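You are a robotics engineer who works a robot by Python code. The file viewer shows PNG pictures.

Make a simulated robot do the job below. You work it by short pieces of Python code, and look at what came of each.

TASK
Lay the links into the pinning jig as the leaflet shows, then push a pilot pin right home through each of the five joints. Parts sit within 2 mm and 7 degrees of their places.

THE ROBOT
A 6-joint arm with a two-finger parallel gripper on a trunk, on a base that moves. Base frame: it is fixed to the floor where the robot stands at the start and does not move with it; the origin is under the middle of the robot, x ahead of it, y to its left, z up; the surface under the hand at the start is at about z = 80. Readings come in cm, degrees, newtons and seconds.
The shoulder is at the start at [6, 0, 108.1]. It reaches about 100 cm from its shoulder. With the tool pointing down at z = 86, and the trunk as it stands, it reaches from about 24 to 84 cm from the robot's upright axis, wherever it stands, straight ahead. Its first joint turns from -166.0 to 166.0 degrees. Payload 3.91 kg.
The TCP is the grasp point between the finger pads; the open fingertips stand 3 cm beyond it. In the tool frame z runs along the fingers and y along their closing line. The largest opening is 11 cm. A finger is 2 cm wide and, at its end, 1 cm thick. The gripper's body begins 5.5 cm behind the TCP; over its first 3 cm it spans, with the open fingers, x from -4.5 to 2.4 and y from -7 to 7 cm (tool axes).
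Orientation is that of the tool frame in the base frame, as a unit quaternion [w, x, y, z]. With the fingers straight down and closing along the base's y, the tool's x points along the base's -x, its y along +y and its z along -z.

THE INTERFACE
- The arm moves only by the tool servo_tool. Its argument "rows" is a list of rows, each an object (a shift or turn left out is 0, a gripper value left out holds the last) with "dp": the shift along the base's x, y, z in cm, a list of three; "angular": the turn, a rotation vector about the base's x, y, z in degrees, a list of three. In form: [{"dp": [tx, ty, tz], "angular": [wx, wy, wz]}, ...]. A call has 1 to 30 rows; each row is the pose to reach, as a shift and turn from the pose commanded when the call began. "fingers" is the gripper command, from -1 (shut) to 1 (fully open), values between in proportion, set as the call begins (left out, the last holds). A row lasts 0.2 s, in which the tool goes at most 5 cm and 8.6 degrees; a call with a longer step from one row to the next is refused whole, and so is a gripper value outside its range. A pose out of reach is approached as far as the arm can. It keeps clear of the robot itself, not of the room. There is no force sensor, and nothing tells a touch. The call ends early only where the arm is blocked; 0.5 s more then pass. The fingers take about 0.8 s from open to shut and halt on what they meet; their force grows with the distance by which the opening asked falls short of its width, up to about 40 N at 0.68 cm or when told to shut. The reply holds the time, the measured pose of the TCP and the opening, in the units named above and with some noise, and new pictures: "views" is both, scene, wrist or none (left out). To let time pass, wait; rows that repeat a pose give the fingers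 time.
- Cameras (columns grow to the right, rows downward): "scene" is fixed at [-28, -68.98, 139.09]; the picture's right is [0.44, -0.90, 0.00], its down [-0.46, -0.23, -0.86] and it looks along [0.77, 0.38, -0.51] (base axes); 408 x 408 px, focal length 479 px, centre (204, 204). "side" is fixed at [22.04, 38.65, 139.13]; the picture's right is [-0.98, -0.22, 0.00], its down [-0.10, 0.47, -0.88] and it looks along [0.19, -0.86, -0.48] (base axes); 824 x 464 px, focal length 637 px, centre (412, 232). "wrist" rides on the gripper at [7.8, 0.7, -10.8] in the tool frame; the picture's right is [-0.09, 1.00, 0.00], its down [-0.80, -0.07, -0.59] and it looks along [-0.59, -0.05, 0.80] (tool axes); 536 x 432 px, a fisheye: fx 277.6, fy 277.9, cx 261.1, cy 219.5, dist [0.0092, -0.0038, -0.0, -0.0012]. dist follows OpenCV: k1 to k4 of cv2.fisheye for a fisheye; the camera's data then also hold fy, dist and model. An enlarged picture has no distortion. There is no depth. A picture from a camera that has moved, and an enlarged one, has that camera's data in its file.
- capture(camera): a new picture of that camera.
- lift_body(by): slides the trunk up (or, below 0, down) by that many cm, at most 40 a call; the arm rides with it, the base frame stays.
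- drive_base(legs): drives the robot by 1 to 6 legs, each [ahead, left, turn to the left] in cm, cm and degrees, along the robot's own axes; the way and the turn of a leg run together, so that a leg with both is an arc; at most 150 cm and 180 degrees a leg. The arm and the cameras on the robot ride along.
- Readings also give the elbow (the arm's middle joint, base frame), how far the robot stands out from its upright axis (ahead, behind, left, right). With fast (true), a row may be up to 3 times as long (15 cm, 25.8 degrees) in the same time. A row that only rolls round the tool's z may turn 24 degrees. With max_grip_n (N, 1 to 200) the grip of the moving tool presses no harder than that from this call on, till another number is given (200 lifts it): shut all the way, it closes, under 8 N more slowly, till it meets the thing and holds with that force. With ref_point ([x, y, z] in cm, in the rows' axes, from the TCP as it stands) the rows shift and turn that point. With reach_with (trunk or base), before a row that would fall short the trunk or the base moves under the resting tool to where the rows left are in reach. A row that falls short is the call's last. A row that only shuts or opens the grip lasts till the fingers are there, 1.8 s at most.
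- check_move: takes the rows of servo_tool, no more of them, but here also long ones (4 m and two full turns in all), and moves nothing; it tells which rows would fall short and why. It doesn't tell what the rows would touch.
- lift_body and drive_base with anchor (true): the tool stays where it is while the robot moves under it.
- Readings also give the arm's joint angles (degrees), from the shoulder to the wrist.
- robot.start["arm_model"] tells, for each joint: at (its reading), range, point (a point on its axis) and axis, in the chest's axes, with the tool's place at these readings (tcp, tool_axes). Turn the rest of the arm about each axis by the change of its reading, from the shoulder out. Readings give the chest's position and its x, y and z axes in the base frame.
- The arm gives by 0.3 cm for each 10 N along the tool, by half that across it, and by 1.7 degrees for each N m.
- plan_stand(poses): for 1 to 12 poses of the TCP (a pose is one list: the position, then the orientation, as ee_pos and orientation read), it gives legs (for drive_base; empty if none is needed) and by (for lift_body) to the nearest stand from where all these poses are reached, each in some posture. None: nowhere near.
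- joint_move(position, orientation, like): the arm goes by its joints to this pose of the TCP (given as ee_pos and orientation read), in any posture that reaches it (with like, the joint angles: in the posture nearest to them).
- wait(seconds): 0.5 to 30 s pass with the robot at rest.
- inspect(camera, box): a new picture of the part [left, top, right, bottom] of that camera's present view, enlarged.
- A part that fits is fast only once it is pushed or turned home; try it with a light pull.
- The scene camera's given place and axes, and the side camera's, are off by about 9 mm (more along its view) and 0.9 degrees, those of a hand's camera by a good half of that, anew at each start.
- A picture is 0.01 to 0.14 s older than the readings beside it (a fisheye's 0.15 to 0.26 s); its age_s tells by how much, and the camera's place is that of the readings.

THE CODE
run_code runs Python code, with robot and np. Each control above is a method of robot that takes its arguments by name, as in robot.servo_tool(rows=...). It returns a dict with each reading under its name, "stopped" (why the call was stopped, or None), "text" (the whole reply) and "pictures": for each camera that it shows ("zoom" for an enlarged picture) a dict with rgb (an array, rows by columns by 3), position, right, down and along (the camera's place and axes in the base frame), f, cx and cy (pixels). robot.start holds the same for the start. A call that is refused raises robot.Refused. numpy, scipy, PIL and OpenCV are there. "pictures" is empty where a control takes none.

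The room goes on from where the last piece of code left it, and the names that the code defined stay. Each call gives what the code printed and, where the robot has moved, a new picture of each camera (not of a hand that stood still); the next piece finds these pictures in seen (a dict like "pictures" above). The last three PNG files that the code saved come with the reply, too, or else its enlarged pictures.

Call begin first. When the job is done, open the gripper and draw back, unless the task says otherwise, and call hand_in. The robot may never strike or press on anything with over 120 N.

Request:
begin()

```text
The code runs in /workdir/runs/start0.
clock: 0.0
ee_pos: [50.68, -4.24, 115.68]
orientation: [0.0, -0.001, 1.0, 0.0]
width: 10.99
joint angles: [-2.9, 21.0, 0.0, 83.5, 0.0, 75.5, 2.9]
elbow: [16.76, 0.41, 149.97]
trunk travel left (down, up): [-49.6, 4.4]
robot x, y, heading: [0.37, 0.13, 0.1]
stands out: [55.2, 28.0, 28.0, 28.0]
chest position: [0.15, -0.02, 108.13]
chest axes: [[1.0, 0.0, -0.0008], [0.0, 1.0, 0.0], [0.0008, 0.0, 1.0]]
at 0 s; pictures: scene, wrist, side
```

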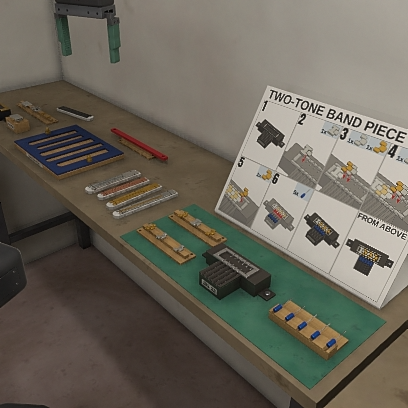

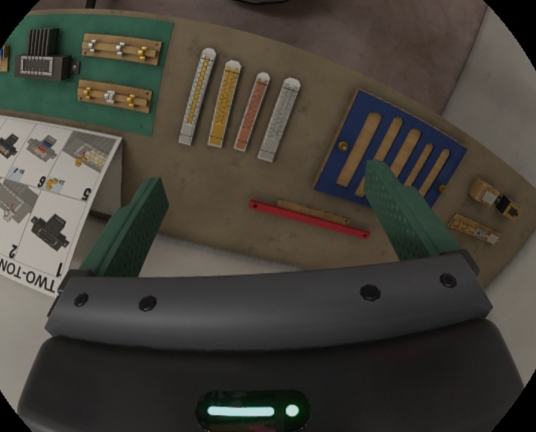

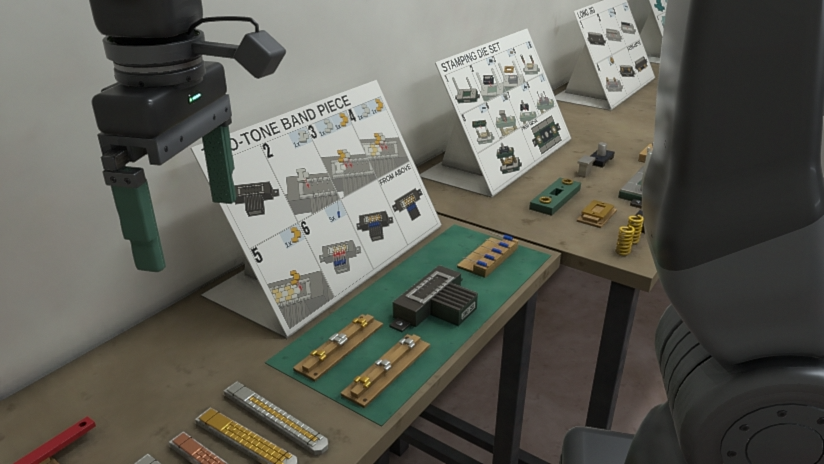

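```python
import json
from PIL import Image
print({k:(v if k not in('pictures',) else None) for k,v in robot.start.items()})
for k,p in robot.start['pictures'].items():
    print(k,{a:(b if a!='rgb' else b.shape) for a,b in p.items()})
r=robot.inspect(camera='scene',box=[215,80,408,300])
print(r['text'])
r=robot.inspect(camera='side',box=[190,70,450,340])
print(r['text'])
r=robot.inspect(camera='scene',box=[120,190,380,380])
print({a:(b if a!='rgb' else b.shape) for a,b in r['pictures']['zoom'].items()})
```

```text
{'stopped': None, 'text': 'clock: 0.0\nee_pos: [50.68, -4.24, 115.68]\norientation: [0.0, -0.001, 1.0, 0.0]\nwidth: 10.99\njoint angles: [-2.9, 21.0, 0.0, 83.5, 0.0, 75.5, 2.9]\nelbow: [16.76, 0.41, 149.97]\ntrunk travel left (down, up): [-49.6, 4.4]\nrobot x, y, heading: [0.37, 0.13, 0.1]\nstands out: [55.2, 28.0, 28.0, 28.0]\nchest position: [0.15, -0.02, 108.13]\nchest axes: [[1.0, 0.0, -0.0008], [0.0, 1.0, 0.0], [0.0008, 0.0, 1.0]]', 'clock': 0.0, 'ee_pos': [50.68, -4.24, 115.68], 'orientation': [0.0, -0.001, 1.0, 0.0], 'width': 10.99, 'joint angles': [-2.9, 21.0, 0.0, 83.5, 0.0, 75.5, 2.9], 'elbow': [16.76, 0.41, 149.97], 'trunk travel left (down, up)': [-49.6, 4.4], 'robot x, y, heading': [0.37, 0.13, 0.1], 'stands out': [55.2, 28.0, 28.0, 28.0], 'chest position': [0.15, -0.02, 108.13], 'chest axes': [[1.0, 0.0, -0.0008], [0.0, 1.0, 0.0], [0.0008, 0.0, 1.0]], 'pictures': None, 'arm_model': {'at': [-2.94, 20.97, 0.0, 83.54, 0.0, 75.49, 2.94], 'range': [[-164.0, 164.0], [-84.0, 118.0], [0.0, 0.0], [2.0, 152.0], [-164.0, 164.0], [-115.0, 115.0], [-172.0, 172.0]], 'point': [[5.93, 0.0, -17.98], [5.91, 0.0, 0.02], [10.52, 0.24, 12.07], [16.59, 0.56, 41.97], [26.48, 1.06, 34.25], [50.49, -4.22, 28.13], [50.49, -4.22, 21.13]], 'axis': [[0.0008, 0.0, -1.0], [-0.0513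, 0.9987, -0.0001], [0.0, 0.0, 0.0], [-0.0513, 0.9987, -0.0001], [0.967, 0.0497, -0.2498], [-0.0514, 0.9987, -0.0001], [0.0009, -0.0001, -1.0]], 'slides': [False, False, False, False, False, False, False], 'tcp': [50.51, -4.22, 7.63], 'tool_axes': [[-1.0, -0.0001, -0.0009], [-0.0001, 1.0, -0.0001], [0.0009, -0.0001, -1.0]]}}
scene {'position': array([-28.  , -68.98, 139.09]), 'right': array([ 0.4415, -0.8973,  0.    ]), 'down': array([-0.4599, -0.2263, -0.8587]), 'along': array([ 0.7705,  0.3791, -0.5125]), 'f': 479.4, 'cx': 204.0, 'cy': 204.0, 'age_s': 0.084, 'rgb': (408, 408, 3)}
wrist {'position': array([ 42.94,  -3.58, 126.61]), 'right': array([8.810e-02, 9.961e-01, 1.000e-04]), 'down': array([ 0.8012, -0.071 ,  0.5942]), 'along': array([ 0.5919, -0.0523, -0.8043]), 'f': 277.6, 'cx': 261.1, 'cy': 219.5, 'fy': 277.9, 'dist': array([ 0.0092, -0.0038, -0.    , -0.0012]), 'model': 'fisheye', 'age_s': 0.185, 'rgb': (432, 536, 3)}
side {'position': array([ 22.04,  38.65, 139.13]), 'right': array([-0.9762, -0.217 ,  0.    ]), 'down': array([-0.1043,  0.4692, -0.8769]), 'along': array([ 0.1903, -0.856 , -0.4807]), 'f': 637.4, 'cx': 412.0, 'cy': 232.0, 'age_s': 0.098, 'rgb': (464, 824, 3)}
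1.85 times; it has an f, cx and cy of its own
1.72 times; it has an f, cx and cy of its own
{'position': array([-28.  , -68.98, 139.09]), 'right': array([ 0.4415, -0.8973,  0.    ]), 'down': array([-0.4599, -0.2263, -0.8587]), 'along': array([ 0.7705,  0.3791, -0.5125]), 'f': 752.2, 'cx': 131.8, 'cy': 87.9, 'age_s': 0.084, 'rgb': (408, 408, 3)}
at 0 s; pictures: 002_zoom.png, 003_zoom.png, 004_zoom.png
```

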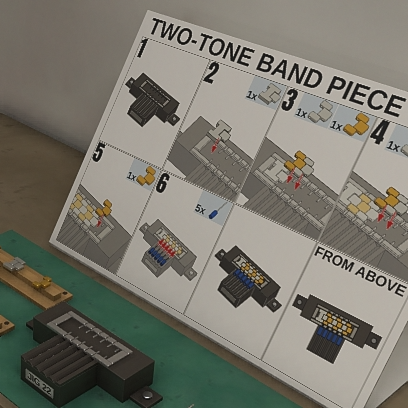

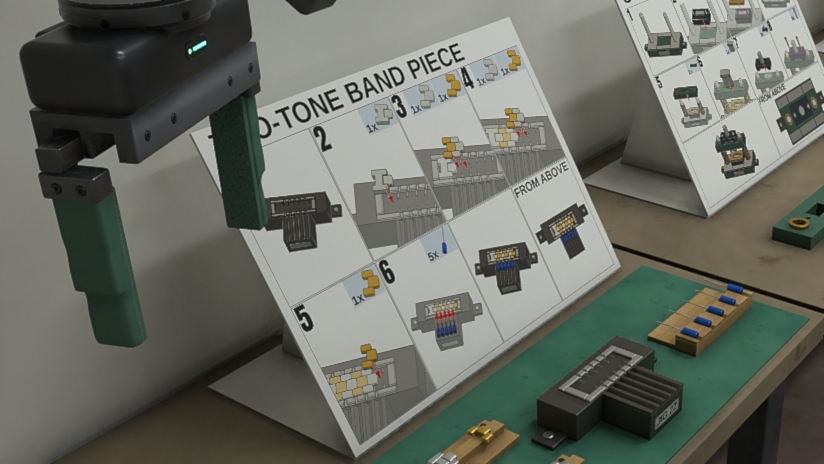

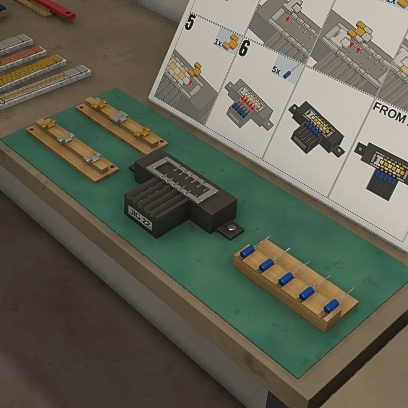

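```python
def zoom(cam,box,name=None,scale=1):
    r=robot.inspect(camera=cam,box=[int(round(b)) for b in box])
    p=r['pictures']['zoom']
    if name:
        im=Image.fromarray(p['rgb'])
        if scale!=1: im=im.resize((int(im.width*scale),int(im.height*scale)),Image.LANCZOS)
        im.save(name)
    return p
def mont(ims,name,cols=2,scale=1):
    ims=[Image.fromarray(i) if isinstance(i,np.ndarray) else i for i in ims]
    ims=[i.resize((int(i.width*scale),int(i.height*scale)),Image.LANCZOS) for i in ims]
    w=max(i.width for i in ims);h=max(i.height for i in ims)
    rows=(len(ims)+cols-1)//cols
    M=Image.new('RGB',(w*cols,h*rows))
    for k,i in enumerate(ims): M.paste(i,((k%cols)*w,(k//cols)*h))
    M.save(name)
a=[zoom('scene',b)['rgb'] for b in ([275,110,343,178],[315,120,383,188],[340,135,408,203],[210,160,278,228])]
mont(a,'a.png',2,1.5)
a=[zoom('scene',b)['rgb'] for b in ([245,172,313,240],[285,195,353,263],[335,215,403,283],[240,95,308,163])]
mont(a,'b.png',2,1.5)
```

```text
at 0 s; pictures: a.png, b.png
```

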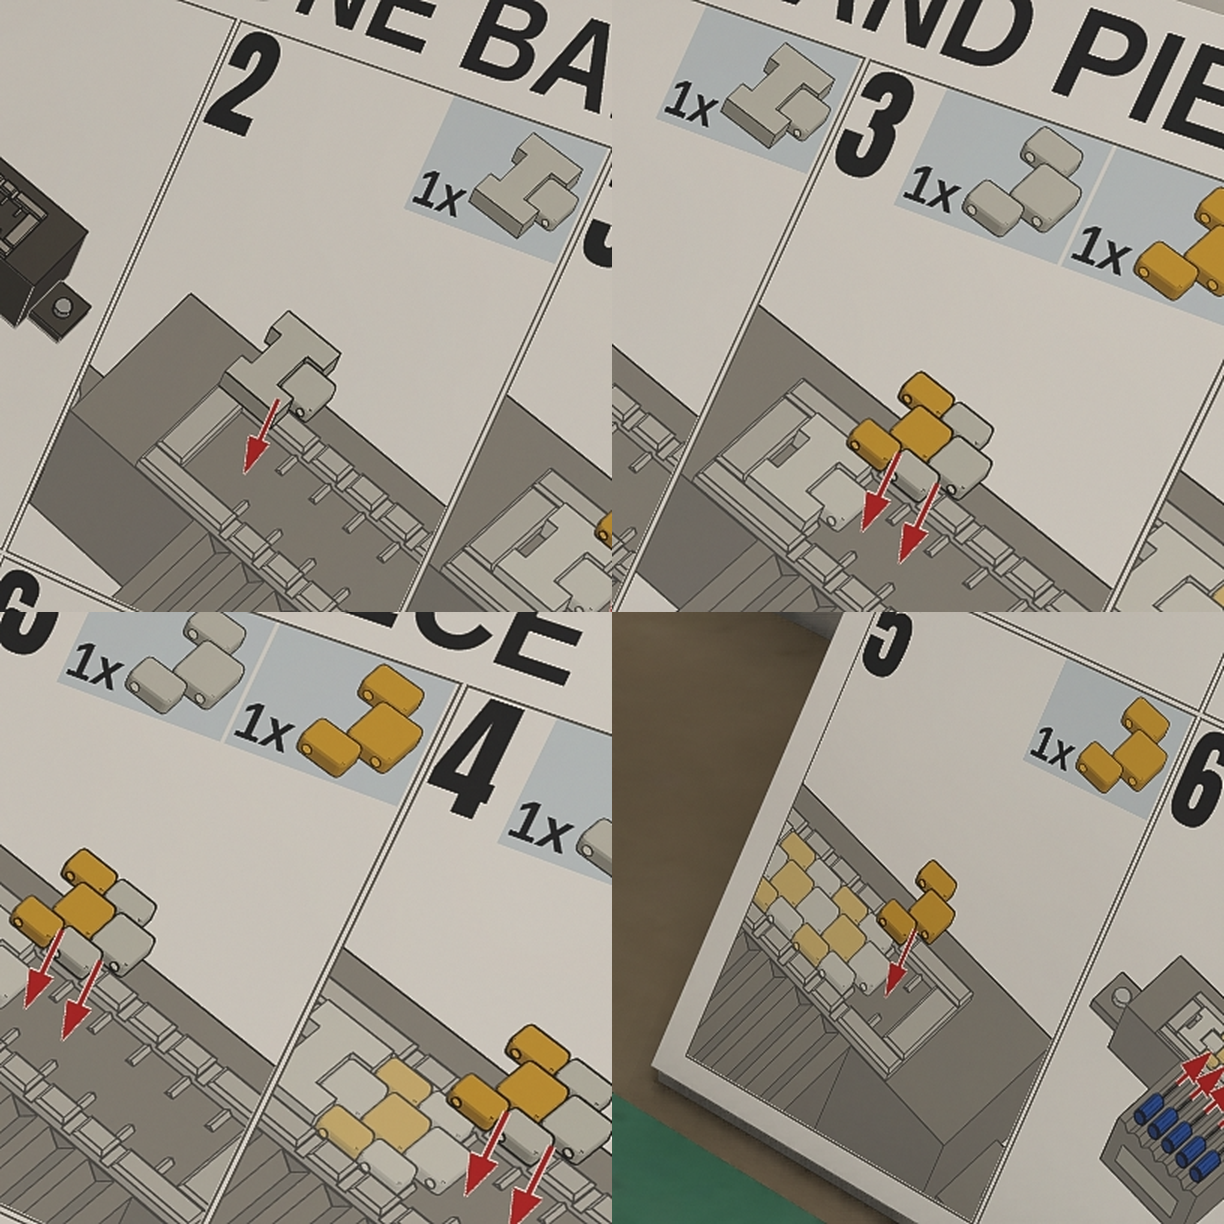

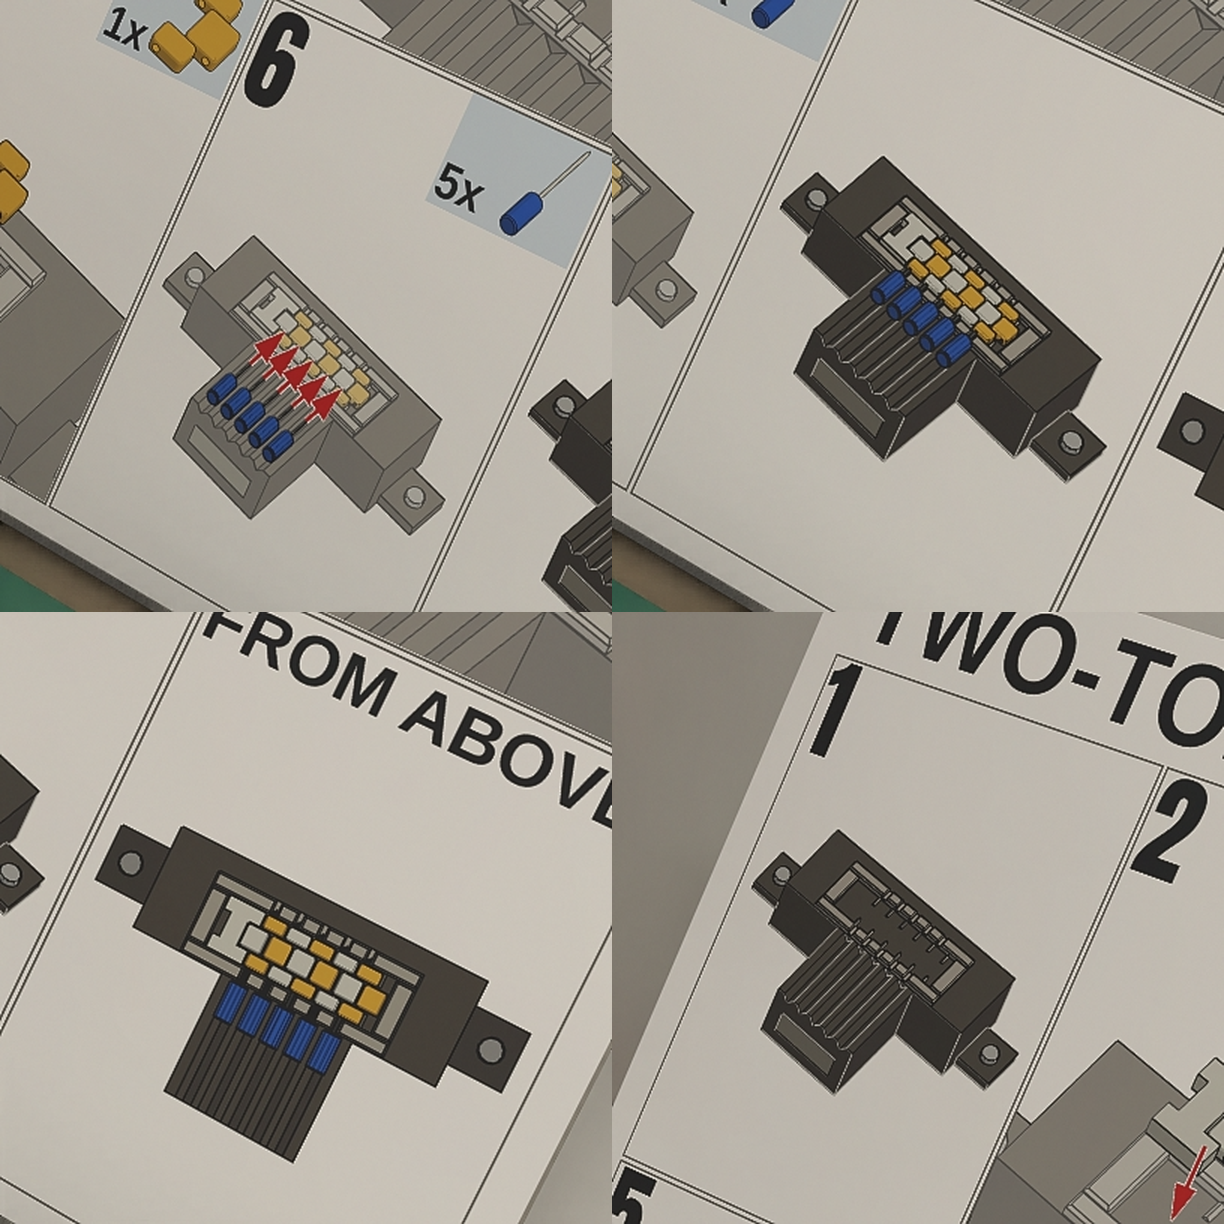

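```python
a=[zoom('scene',b)['rgb'] for b in ([130,205,198,273],[165,195,233,263],[195,235,275,315],[265,290,355,380])]
mont(a,'a.png',2,1.5)
a=[zoom('side',b)['rgb'] for b in ([280,305,440,395],[320,325,457,410])]
mont(a,'b.png',1,1.5)
a=[zoom('side',b)['rgb'] for b in ([365,255,502,332],[420,220,557,297])]
mont(a,'c.png',1,1.5)
```

```text
at 0 s; pictures: a.png, b.png, c.png
```

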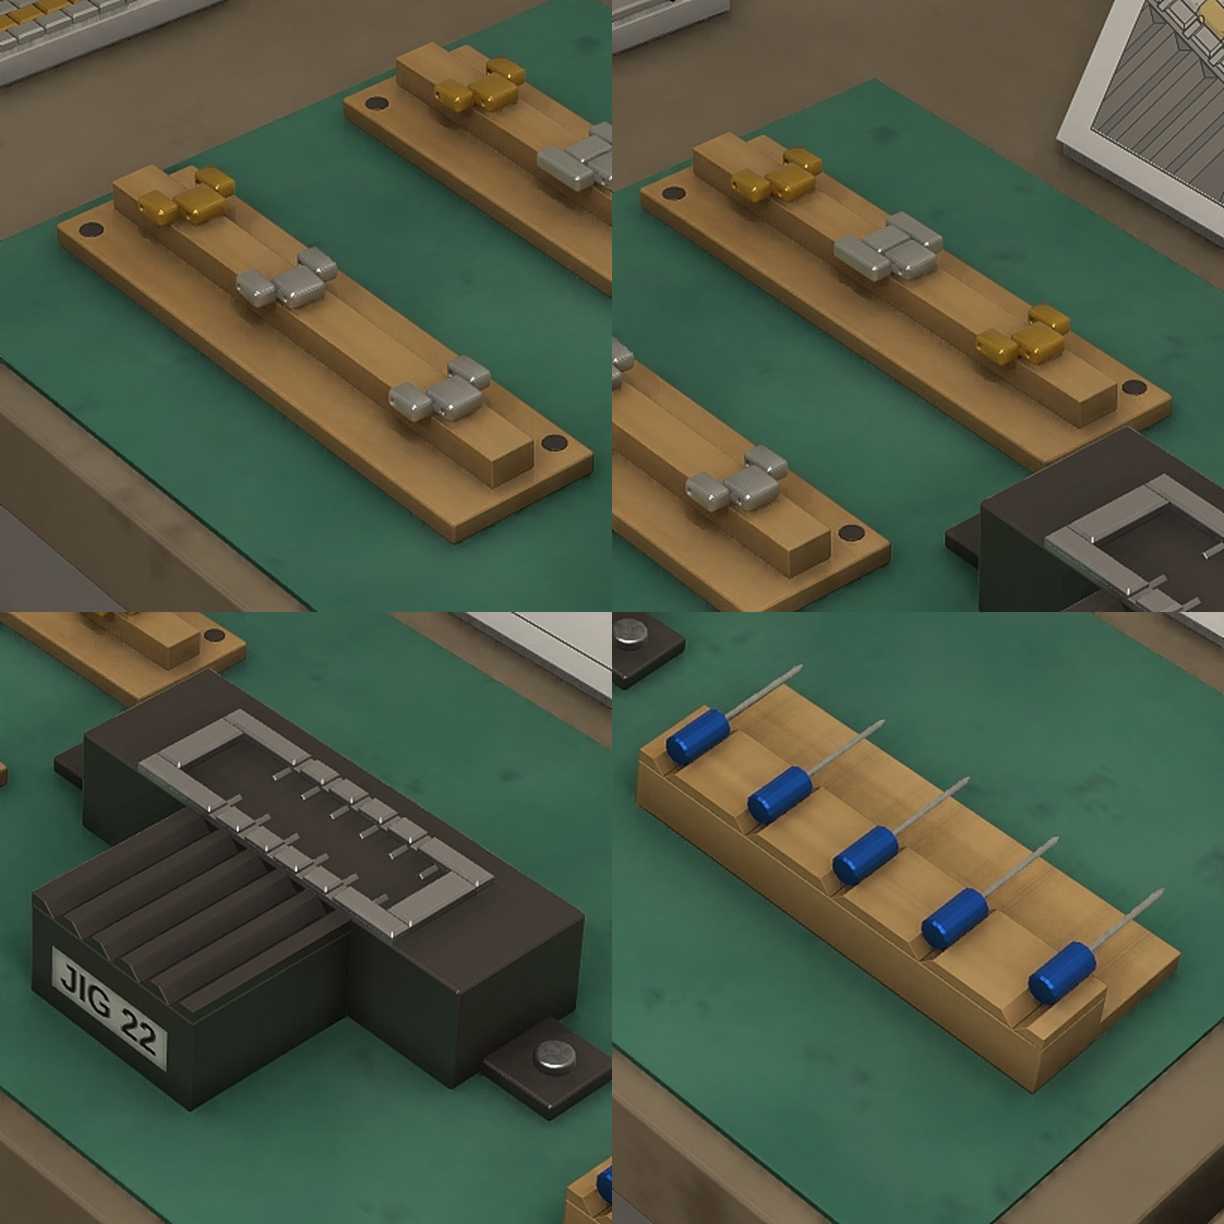

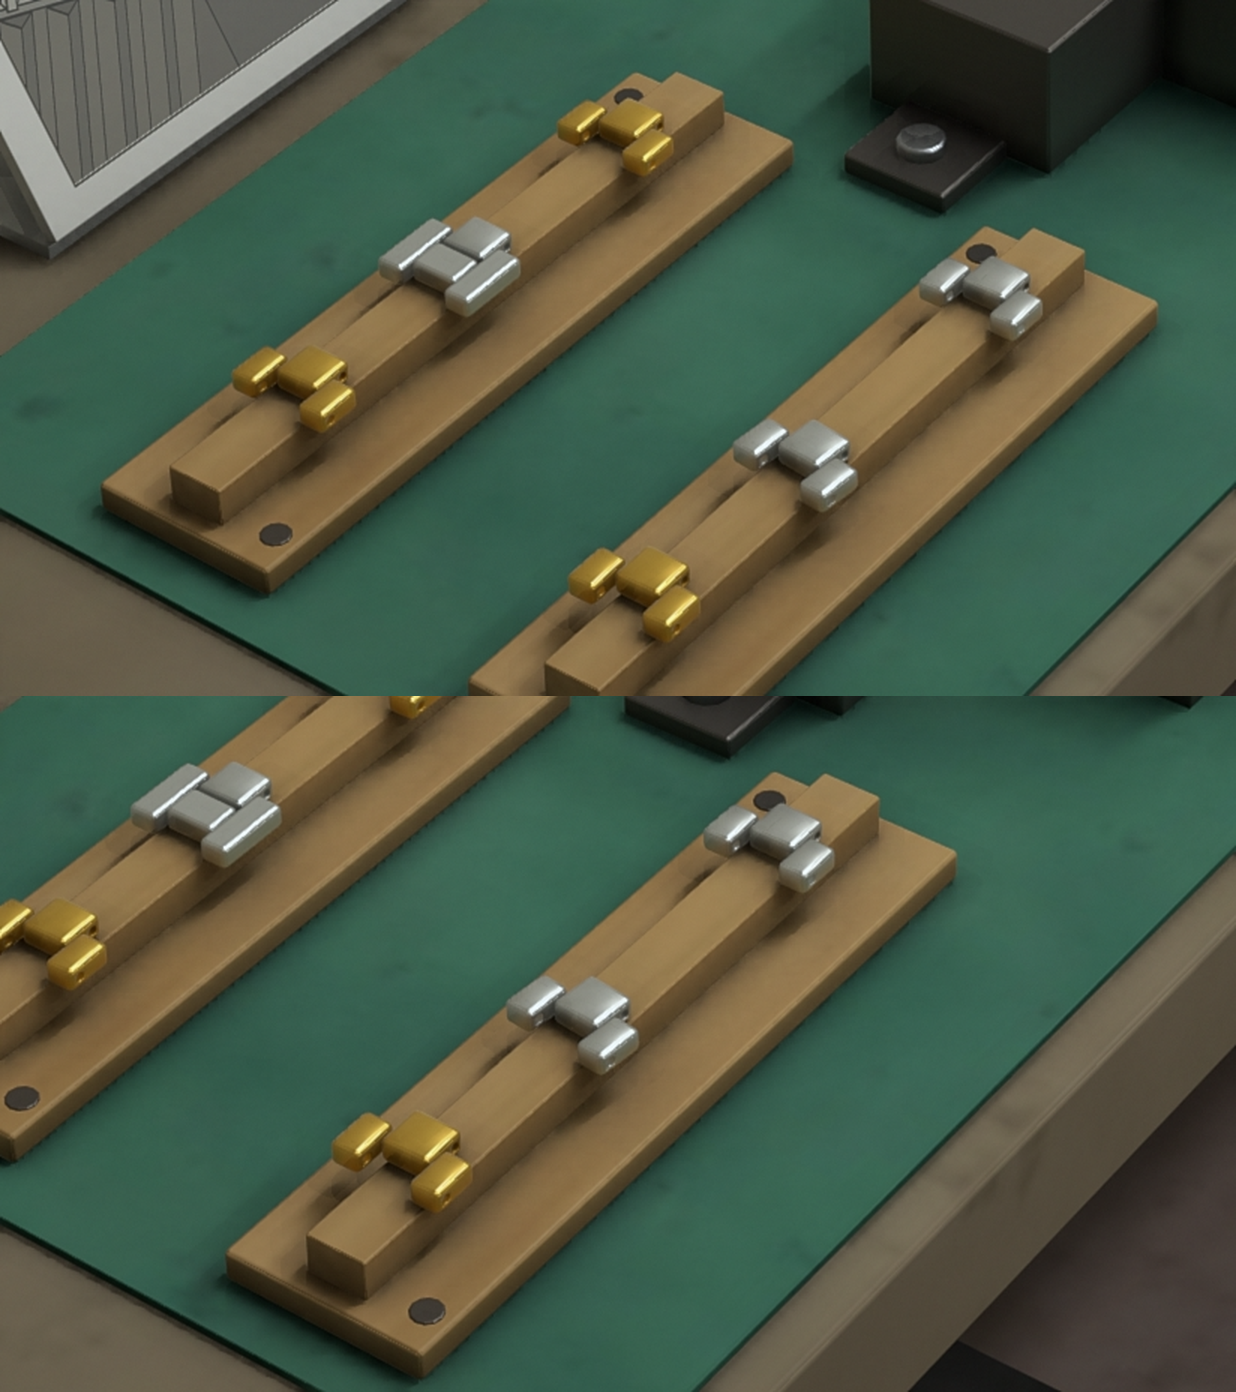

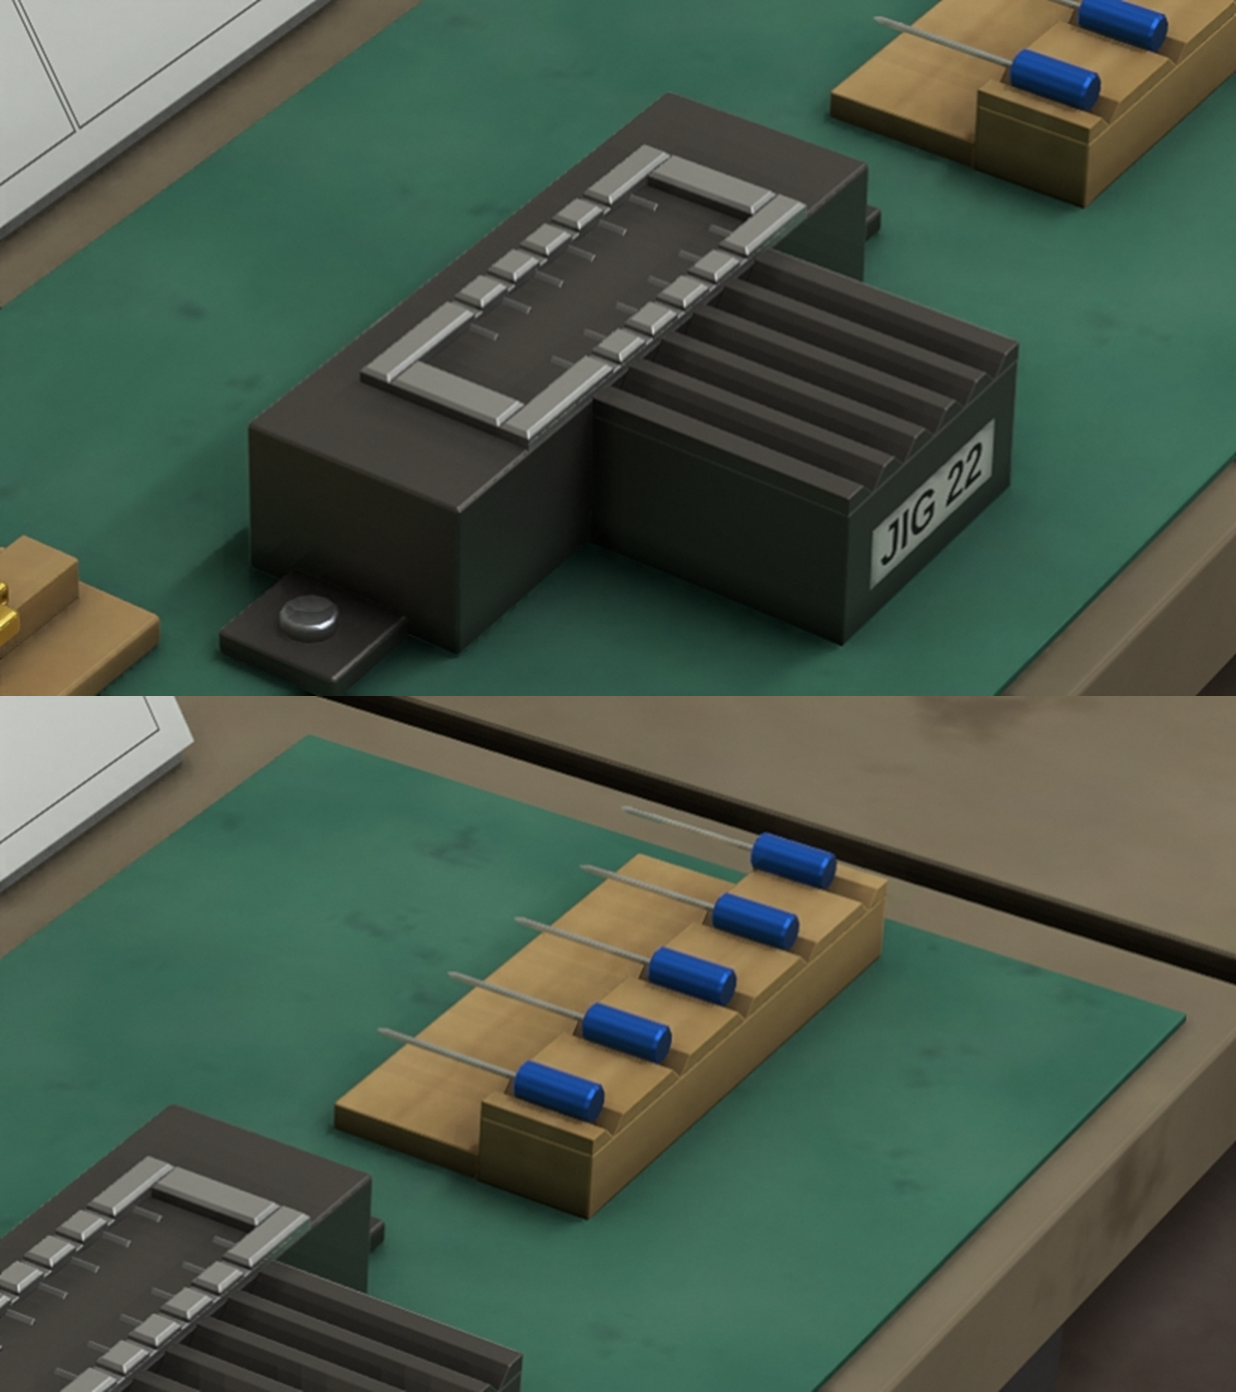

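```python
import cv2, time, pickle
from scipy.spatial.transform import Rotation as Rot
from scipy.optimize import least_squares
np.set_printoptions(precision=3,suppress=True,linewidth=160)
def ray(p,u,v):
    if p.get('model')=='fisheye':
        K=np.array([[p['f'],0,p['cx']],[0,p['fy'],p['cy']],[0,0,1]])
        x,y=cv2.fisheye.undistortPoints(np.array([[[u,v]]],float),K,np.array(p['dist'],float)).ravel()
    else:
        x=(u-p['cx'])/p['f'];y=(v-p['cy'])/p['f']
    d=np.array(p['along'])+x*np.array(p['right'])+y*np.array(p['down'])
    return np.array(p['position'],float),d/np.linalg.norm(d)
def onz(p,u,v,z):
    o,d=ray(p,u,v);return o+d*(z-o[2])/d[2]
def tri(rays):
    A=np.zeros((3,3));b=np.zeros(3)
    for o,d in rays:
        M=np.eye(3)-np.outer(d,d);A+=M;b+=M@o
    X=np.linalg.solve(A,b)
    return X,[np.linalg.norm(np.cross(X-o,d)) for o,d in rays]
def proj(p,X):
    X=np.atleast_2d(X)-np.array(p['position'])
    c=np.stack([X@p['right'],X@p['down'],X@p['along']],1)
    if p.get('model')=='fisheye':
        r=np.hypot(c[:,0],c[:,1]);th=np.arctan2(r,c[:,2]);k=p['dist']
        td=th*(1+k[0]*th**2+k[1]*th**4+k[2]*th**6+k[3]*th**8)
        return np.stack([p['cx']+p['f']*td*c[:,0]/r,p['cy']+p['fy']*td*c[:,1]/r],1)
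    return np.stack([p['cx']+p['f']*c[:,0]/c[:,2],p['cy']+p['f']*c[:,1]/c[:,2]],1)
ps=zoom('scene',[195,235,275,315]);pd=zoom('side',[365,255,502,332])
print({a:b for a,b in ps.items() if a!='rgb'});print({a:b for a,b in pd.items() if a!='rgb'})
pts={'blk_backL':((211,670-612),(249,426)),'blk_frontL':((85,735-612),(459,511)),'blk_frontR':((459,993-612),(866,166)),'blk_backR':((584,915-612),(668,94)),
'guide_L_bot':((32,990-612),(843,643)),'guide_R_bot':((191,1110-612),(1010,487)),'guideLtop':((33,893-612),(852,499))}
for k,(a,b) in pts.items():
    print(k,*tri([ray(ps,a[0]/1.5,a[1]/1.5),ray(pd,b[0]/1.5,b[1]/1.5)]))
S=robot.start['pictures']
for nm,(u,v),z in [('rackA_g',(305,365),81.5),('rackB',(361,381),81.5),('rackA_g2',(362,322),81.5),('rackB2',(409,340),81.5),('pin1',(482,264),82),('pin5',(508,237),82),('matfront',(380,426),80),('matfront2',(551,254),80),('leaf',(287,335),80),('leaf2',(443,225),80)]:
    print(nm,onz(S['side'],u,v,z))
```

```text
{'position': array([-28.  , -68.98, 139.09]), 'right': array([ 0.442, -0.897,  0.   ]), 'down': array([-0.46 , -0.226, -0.859]), 'along': array([ 0.77 ,  0.379, -0.512]), 'f': 2444.8, 'cx': 45.9, 'cy': -158.1, 'age_s': 0.084}
{'position': array([ 22.04,  38.65, 139.13]), 'right': array([-0.976, -0.217,  0.   ]), 'down': array([-0.104,  0.469, -0.877]), 'along': array([ 0.19 , -0.856, -0.481]), 'f': 3833.8, 'cx': 282.7, 'cy': -137.9, 'age_s': 0.098}
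blk_backL [ 42.378 -38.123  84.004] [np.float64(0.46395409730544707), np.float64(0.46395409730543063)]
blk_frontL [ 38.426 -36.45   84.038] [np.float64(0.4458579355622674), np.float64(0.44585793556226794)]
blk_frontR [ 33.508 -48.35   83.949] [np.float64(0.4026775734788454), np.float64(0.40267757347885624)]
blk_backR [ 37.404 -49.99   83.956] [np.float64(0.3962016341806212), np.float64(0.3962016341806192)]
guide_L_bot [ 32.245 -38.06   81.144] [np.float64(0.41521533845135844), np.float64(0.41521533845136877)]
guide_R_bot [ 30.144 -43.191  81.069] [np.float64(0.44217780001793644), np.float64(0.44217780001792206)]
guideLtop [ 32.224 -38.093  84.086] [np.float64(0.45208536492031165), np.float64(0.4520853649203227)]
rackA_g [ 50.905 -24.016  81.5  ]
rackB [ 42.55  -22.617  81.5  ]
rackA_g2 [ 46.078 -35.016  81.5  ]
rackB2 [ 38.27  -32.369  81.5  ]
pin1 [ 30.517 -54.578  82.   ]
pin5 [ 27.014 -65.046  82.   ]
matfront [ 38.457 -16.897  80.   ]
matfront2 [ 19.01 -64.01  80.  ]
leaf [ 56.705 -31.426  80.   ]
leaf2 [ 40.111 -70.769  80.   ]
at 0 s; pictures: 021_zoom.png, 022_zoom.png
```

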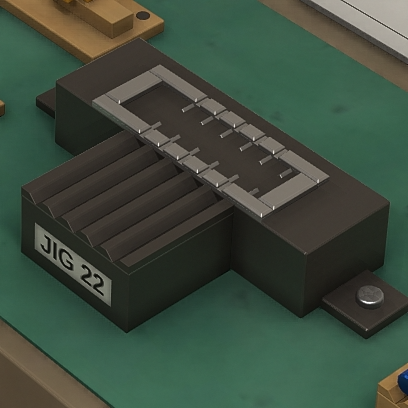

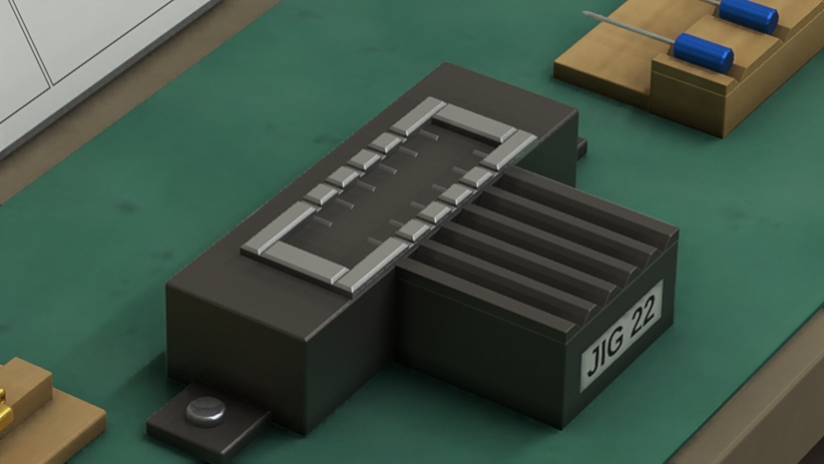

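```python
def q2R(q): return Rot.from_quat([q[1],q[2],q[3],q[0]])
R0=Rot.from_matrix(np.diag([-1.,1,-1]))
def Ryaw(a): return Rot.from_euler('z',a,degrees=True)*R0
rs=[robot.wait(seconds=0.5) for i in range(8)]
P=np.array([r['ee_pos'] for r in rs]);print(P.mean(0),P.std(0));print(np.array([r['orientation'] for r in rs]));print(np.array([r['joint angles'] for r in rs]))
print(rs[-1]['text'])
class St: pass
st=St();st.p=P.mean(0);st.R=R0;st.last=rs[-1]
def rows_to(p,R,step=3.0,astep=7.0):
    dp=np.array(p,float)-st.p;rv=(R*st.R.inv()).as_rotvec(degrees=True)
    n=int(max(1,np.ceil(np.linalg.norm(dp)/step),np.ceil(np.linalg.norm(rv)/astep)))
    return dp,rv,n
def goto(p,R=None,step=3.0,astep=7.0,fingers=None,hold=0,quiet=False,**kw):
    R=st.R if R is None else R
    p=np.array(p,float)
    while True:
        dp,rv,n=rows_to(p,R,step,astep)
        m=min(n,30-hold)
        rows=[{'dp':(dp*(i+1)/n).tolist(),'angular':(rv*(i+1)/n).tolist()} for i in range(m)]
        if m==n: rows+= [rows[-1]]*hold
        a=dict(rows=rows,**kw)
        if fingers is not None: a['fingers']=float(fingers)
        r=robot.servo_tool(**a);st.last=r
        st.p=st.p+dp*m/n;st.R=Rot.from_rotvec(rv*m/n,degrees=True)*st.R
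        if r['stopped']:
            print('STOPPED',r['text']);raise RuntimeError('stopped')
        if m==n:break
    if not quiet: rep(r)
    return r
def rep(r):
    e=np.array(r['ee_pos'])-st.p;er=(q2R(r['orientation'])*st.R.inv()).as_rotvec(degrees=True)
    print('t',r['clock'],'cmd',st.p,'err',e,'rot err',er,'w',r['width'])
YAW=-22.6
dp,rv,n=rows_to([38,-43,102],Ryaw(YAW))
print(robot.check_move(rows=[{'dp':dp.tolist(),'angular':rv.tolist()}])['text'])
goto([40,-36,112],Ryaw(YAW))
r=goto([38,-43,100],Ryaw(YAW));print(r['text'])
```

```text
[ 50.64   -4.231 115.66 ] [0.    0.003 0.   ]
[[-0.001 -0.001  1.     0.   ]
 [-0.001 -0.001  1.     0.   ]
 [-0.001 -0.001  1.     0.   ]
 [-0.001 -0.001  1.     0.   ]
 [-0.001 -0.001  1.     0.   ]
 [-0.001 -0.001  1.     0.   ]
 [-0.001 -0.001  1.     0.   ]
 [-0.001 -0.001  1.     0.   ]]
[[-3.  21.   0.  83.6  0.  75.5  2.9]
 [-3.  20.9  0.  83.6  0.  75.5  3. ]
 [-3.  21.   0.  83.6  0.  75.5  3. ]
 [-3.  21.   0.  83.6  0.  75.5  3. ]
 [-3.  21.   0.  83.6  0.  75.5  3. ]
 [-3.  21.   0.  83.6  0.  75.5  3. ]
 [-3.  21.   0.  83.6  0.  75.5  3. ]
 [-3.  21.   0.  83.6  0.  75.5  3. ]]
clock: 4.1
ee_pos: [50.64, -4.23, 115.66]
orientation: [-0.001, -0.001, 1.0, 0.0]
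width: 10.99
joint angles: [-3.0, 21.0, 0.0, 83.6, 0.0, 75.5, 3.0]
elbow: [16.76, 0.41, 149.97]
trunk travel left (down, up): [-49.6, 4.4]
robot x, y, heading: [0.37, 0.13, 0.1]
stands out: [55.2, 28.0, 28.0, 28.0]
chest position: [0.15, -0.02, 108.13]
chest axes: [[1.0, 0.0, -0.0008], [0.0, 1.0, 0.0], [0.0008, 0.0, 1.0]]
every row is in reach
t 7.6 cmd [ 40. -36. 112.] err [ 0.04 -0.1   0.04] rot err [-0.09   0.135  0.003] w 10.99
t 9.2 cmd [ 38. -43. 100.] err [-0.09  0.04  0.07] rot err [-0.09   0.135  0.003] w 10.99
clock: 9.2
ee_pos: [37.91, -42.96, 100.07]
orientation: [-0.001, 0.196, 0.981, -0.001]
width: 10.99
joint angles: [46.3, 41.7, 0.0, 79.5, -0.1, 58.9, -23.6]
elbow: [23.19, -18.17, 143.49]
joints allow a turn about the tool's z of: [190.0, -140.0]
trunk travel left (down, up): [-49.6, 4.4]
robot x, y, heading: [0.37, 0.13, 0.1]
stands out: [48.4, 28.0, 28.0, 49.9]
chest position: [-0.0, -0.1, 108.0]
chest axes: [[1.0, 0.0, -0.0007], [0.0, 1.0, 0.0014], [0.0007, -0.0014, 1.0]]
at 9 s; pictures: scene, wrist, side
```

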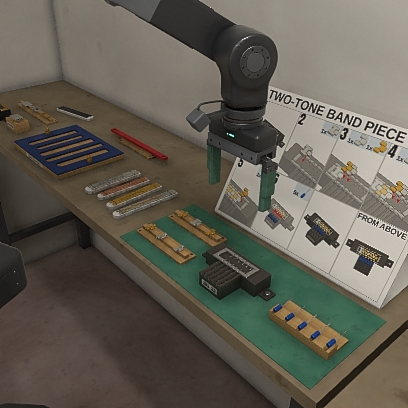

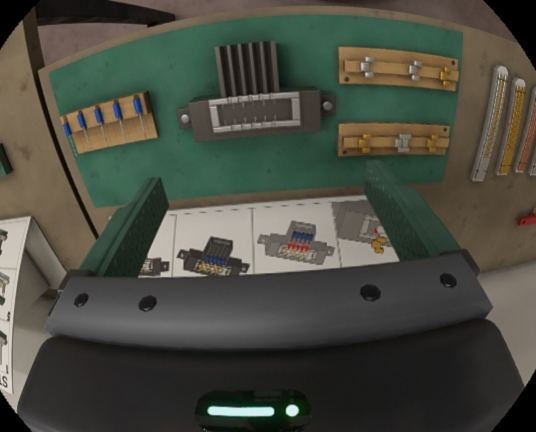

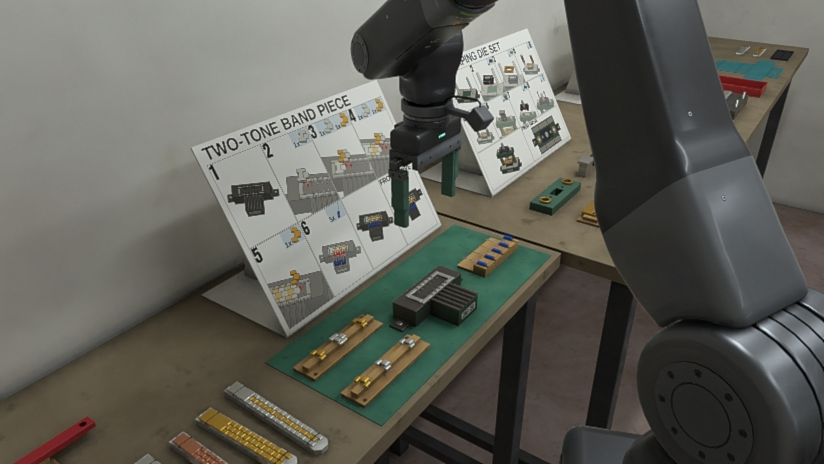

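```python
a=np.radians(YAW);V=np.array([np.cos(a),np.sin(a),0]);U=np.array([np.sin(a),-np.cos(a),0]);Z=np.array([0,0,1.])
J0=np.array([37.9,-43.2,0])
def W(u,v,z): return J0+u*U+v*V+z*Z
def toJ(X):
    X=np.asarray(X)-J0;return np.stack([X@U,X@V,X@Z],-1)
DB=[]
def snap(X,half,name=None,tag='',cam='wrist',scale=1):
    """enlarged picture round world point X, half = half-width in px of the plain picture"""
    pc=robot.capture(camera=cam)
    p=pc['pictures'][cam]
    u,v=proj(p,X)[0]
    H,Wd=p['rgb'].shape[:2]
    hw=half;hh=half*H/Wd
    u=np.clip(u,hw,Wd-hw);v=np.clip(v,hh,H-hh)
    z=zoom(cam,[u-hw,v-hh,u+hw,v+hh],name,scale)
    z=dict(z);z['ee']=np.array(st.last['ee_pos']);z['q']=st.last['orientation'];z['tag']=tag;z['cam']=cam;z['cmdp']=st.p.copy();z['cmdR']=st.R;z['w']=st.last['width'];z['ja']=st.last['joint angles']
    DB.append(z);z['id']=len(DB)-1
    return z
def settle(s=0.5):
    r=robot.wait(seconds=s);st.last=r;return r
goto(W(0,1,91));rep(settle())
pc=robot.capture(camera='wrist');print(pc.keys(),pc['text'])
z=snap(W(0,-1,83.5),110,'a.png',scale=2);print({a:b for a,b in z.items() if a!='rgb'})
z=snap(W(-2,0,83.5),45,'b.png',scale=2);print({a:b for a,b in z.items() if a!='rgb'})
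z=snap(W(2,0,83.5),45,'c.png',scale=2)
```

```text
t 10.5 cmd [ 38.823 -43.584  91.   ] err [-0.153  0.114  0.06 ] rot err [0.045 0.225 0.003] w 10.99
t 11.0 cmd [ 38.823 -43.584  91.   ] err [-0.113  0.094  0.05 ] rot err [-0.09   0.135  0.003] w 10.99
dict_keys(['stopped', 'text', 'taken', 'pictures']) taken
{'position': array([ 31.82, -39.97, 102.01]), 'right': array([ 0.466,  0.885, -0.   ]), 'down': array([ 0.714, -0.376,  0.591]), 'along': array([ 0.522, -0.275, -0.807]), 'f': 545.9, 'cx': 270.8, 'cy': 486.8, 'age_s': 0.18, 'ee': array([ 38.71, -43.49,  91.05]), 'q': [-0.001, 0.196, 0.981, -0.001], 'tag': '', 'cam': 'wrist', 'cmdp': array([ 38.823, -43.584,  91.   ]), 'cmdR': Rotation.from_matrix(array([[-0.923,  0.384,  0.   ],
                            [ 0.384,  0.923,  0.   ],
                            [ 0.   ,  0.   , -1.   ]])), 'w': 10.99, 'ja': [46.2, 50.8, 0.0, 80.5, -0.2, 48.8, -23.3], 'id': 0}
{'position': array([ 31.82, -39.97, 102.01]), 'right': array([ 0.466,  0.885, -0.   ]), 'down': array([ 0.714, -0.376,  0.591]), 'along': array([ 0.522, -0.275, -0.807]), 'f': 1528.9, 'cx': 99.6, 'cy': 731.1, 'age_s': 0.18, 'ee': array([ 38.71, -43.49,  91.05]), 'q': [-0.001, 0.196, 0.981, -0.001], 'tag': '', 'cam': 'wrist', 'cmdp': array([ 38.823, -43.584,  91.   ]), 'cmdR': Rotation.from_matrix(array([[-0.923,  0.384,  0.   ],
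                            [ 0.384,  0.923,  0.   ],
                            [ 0.   ,  0.   , -1.   ]])), 'w': 10.99, 'ja': [46.2, 50.8, 0.0, 80.5, -0.2, 48.8, -23.3], 'id': 1}
at 11 s; pictures: scene, wrist, side, a.png, b.png, c.png
```

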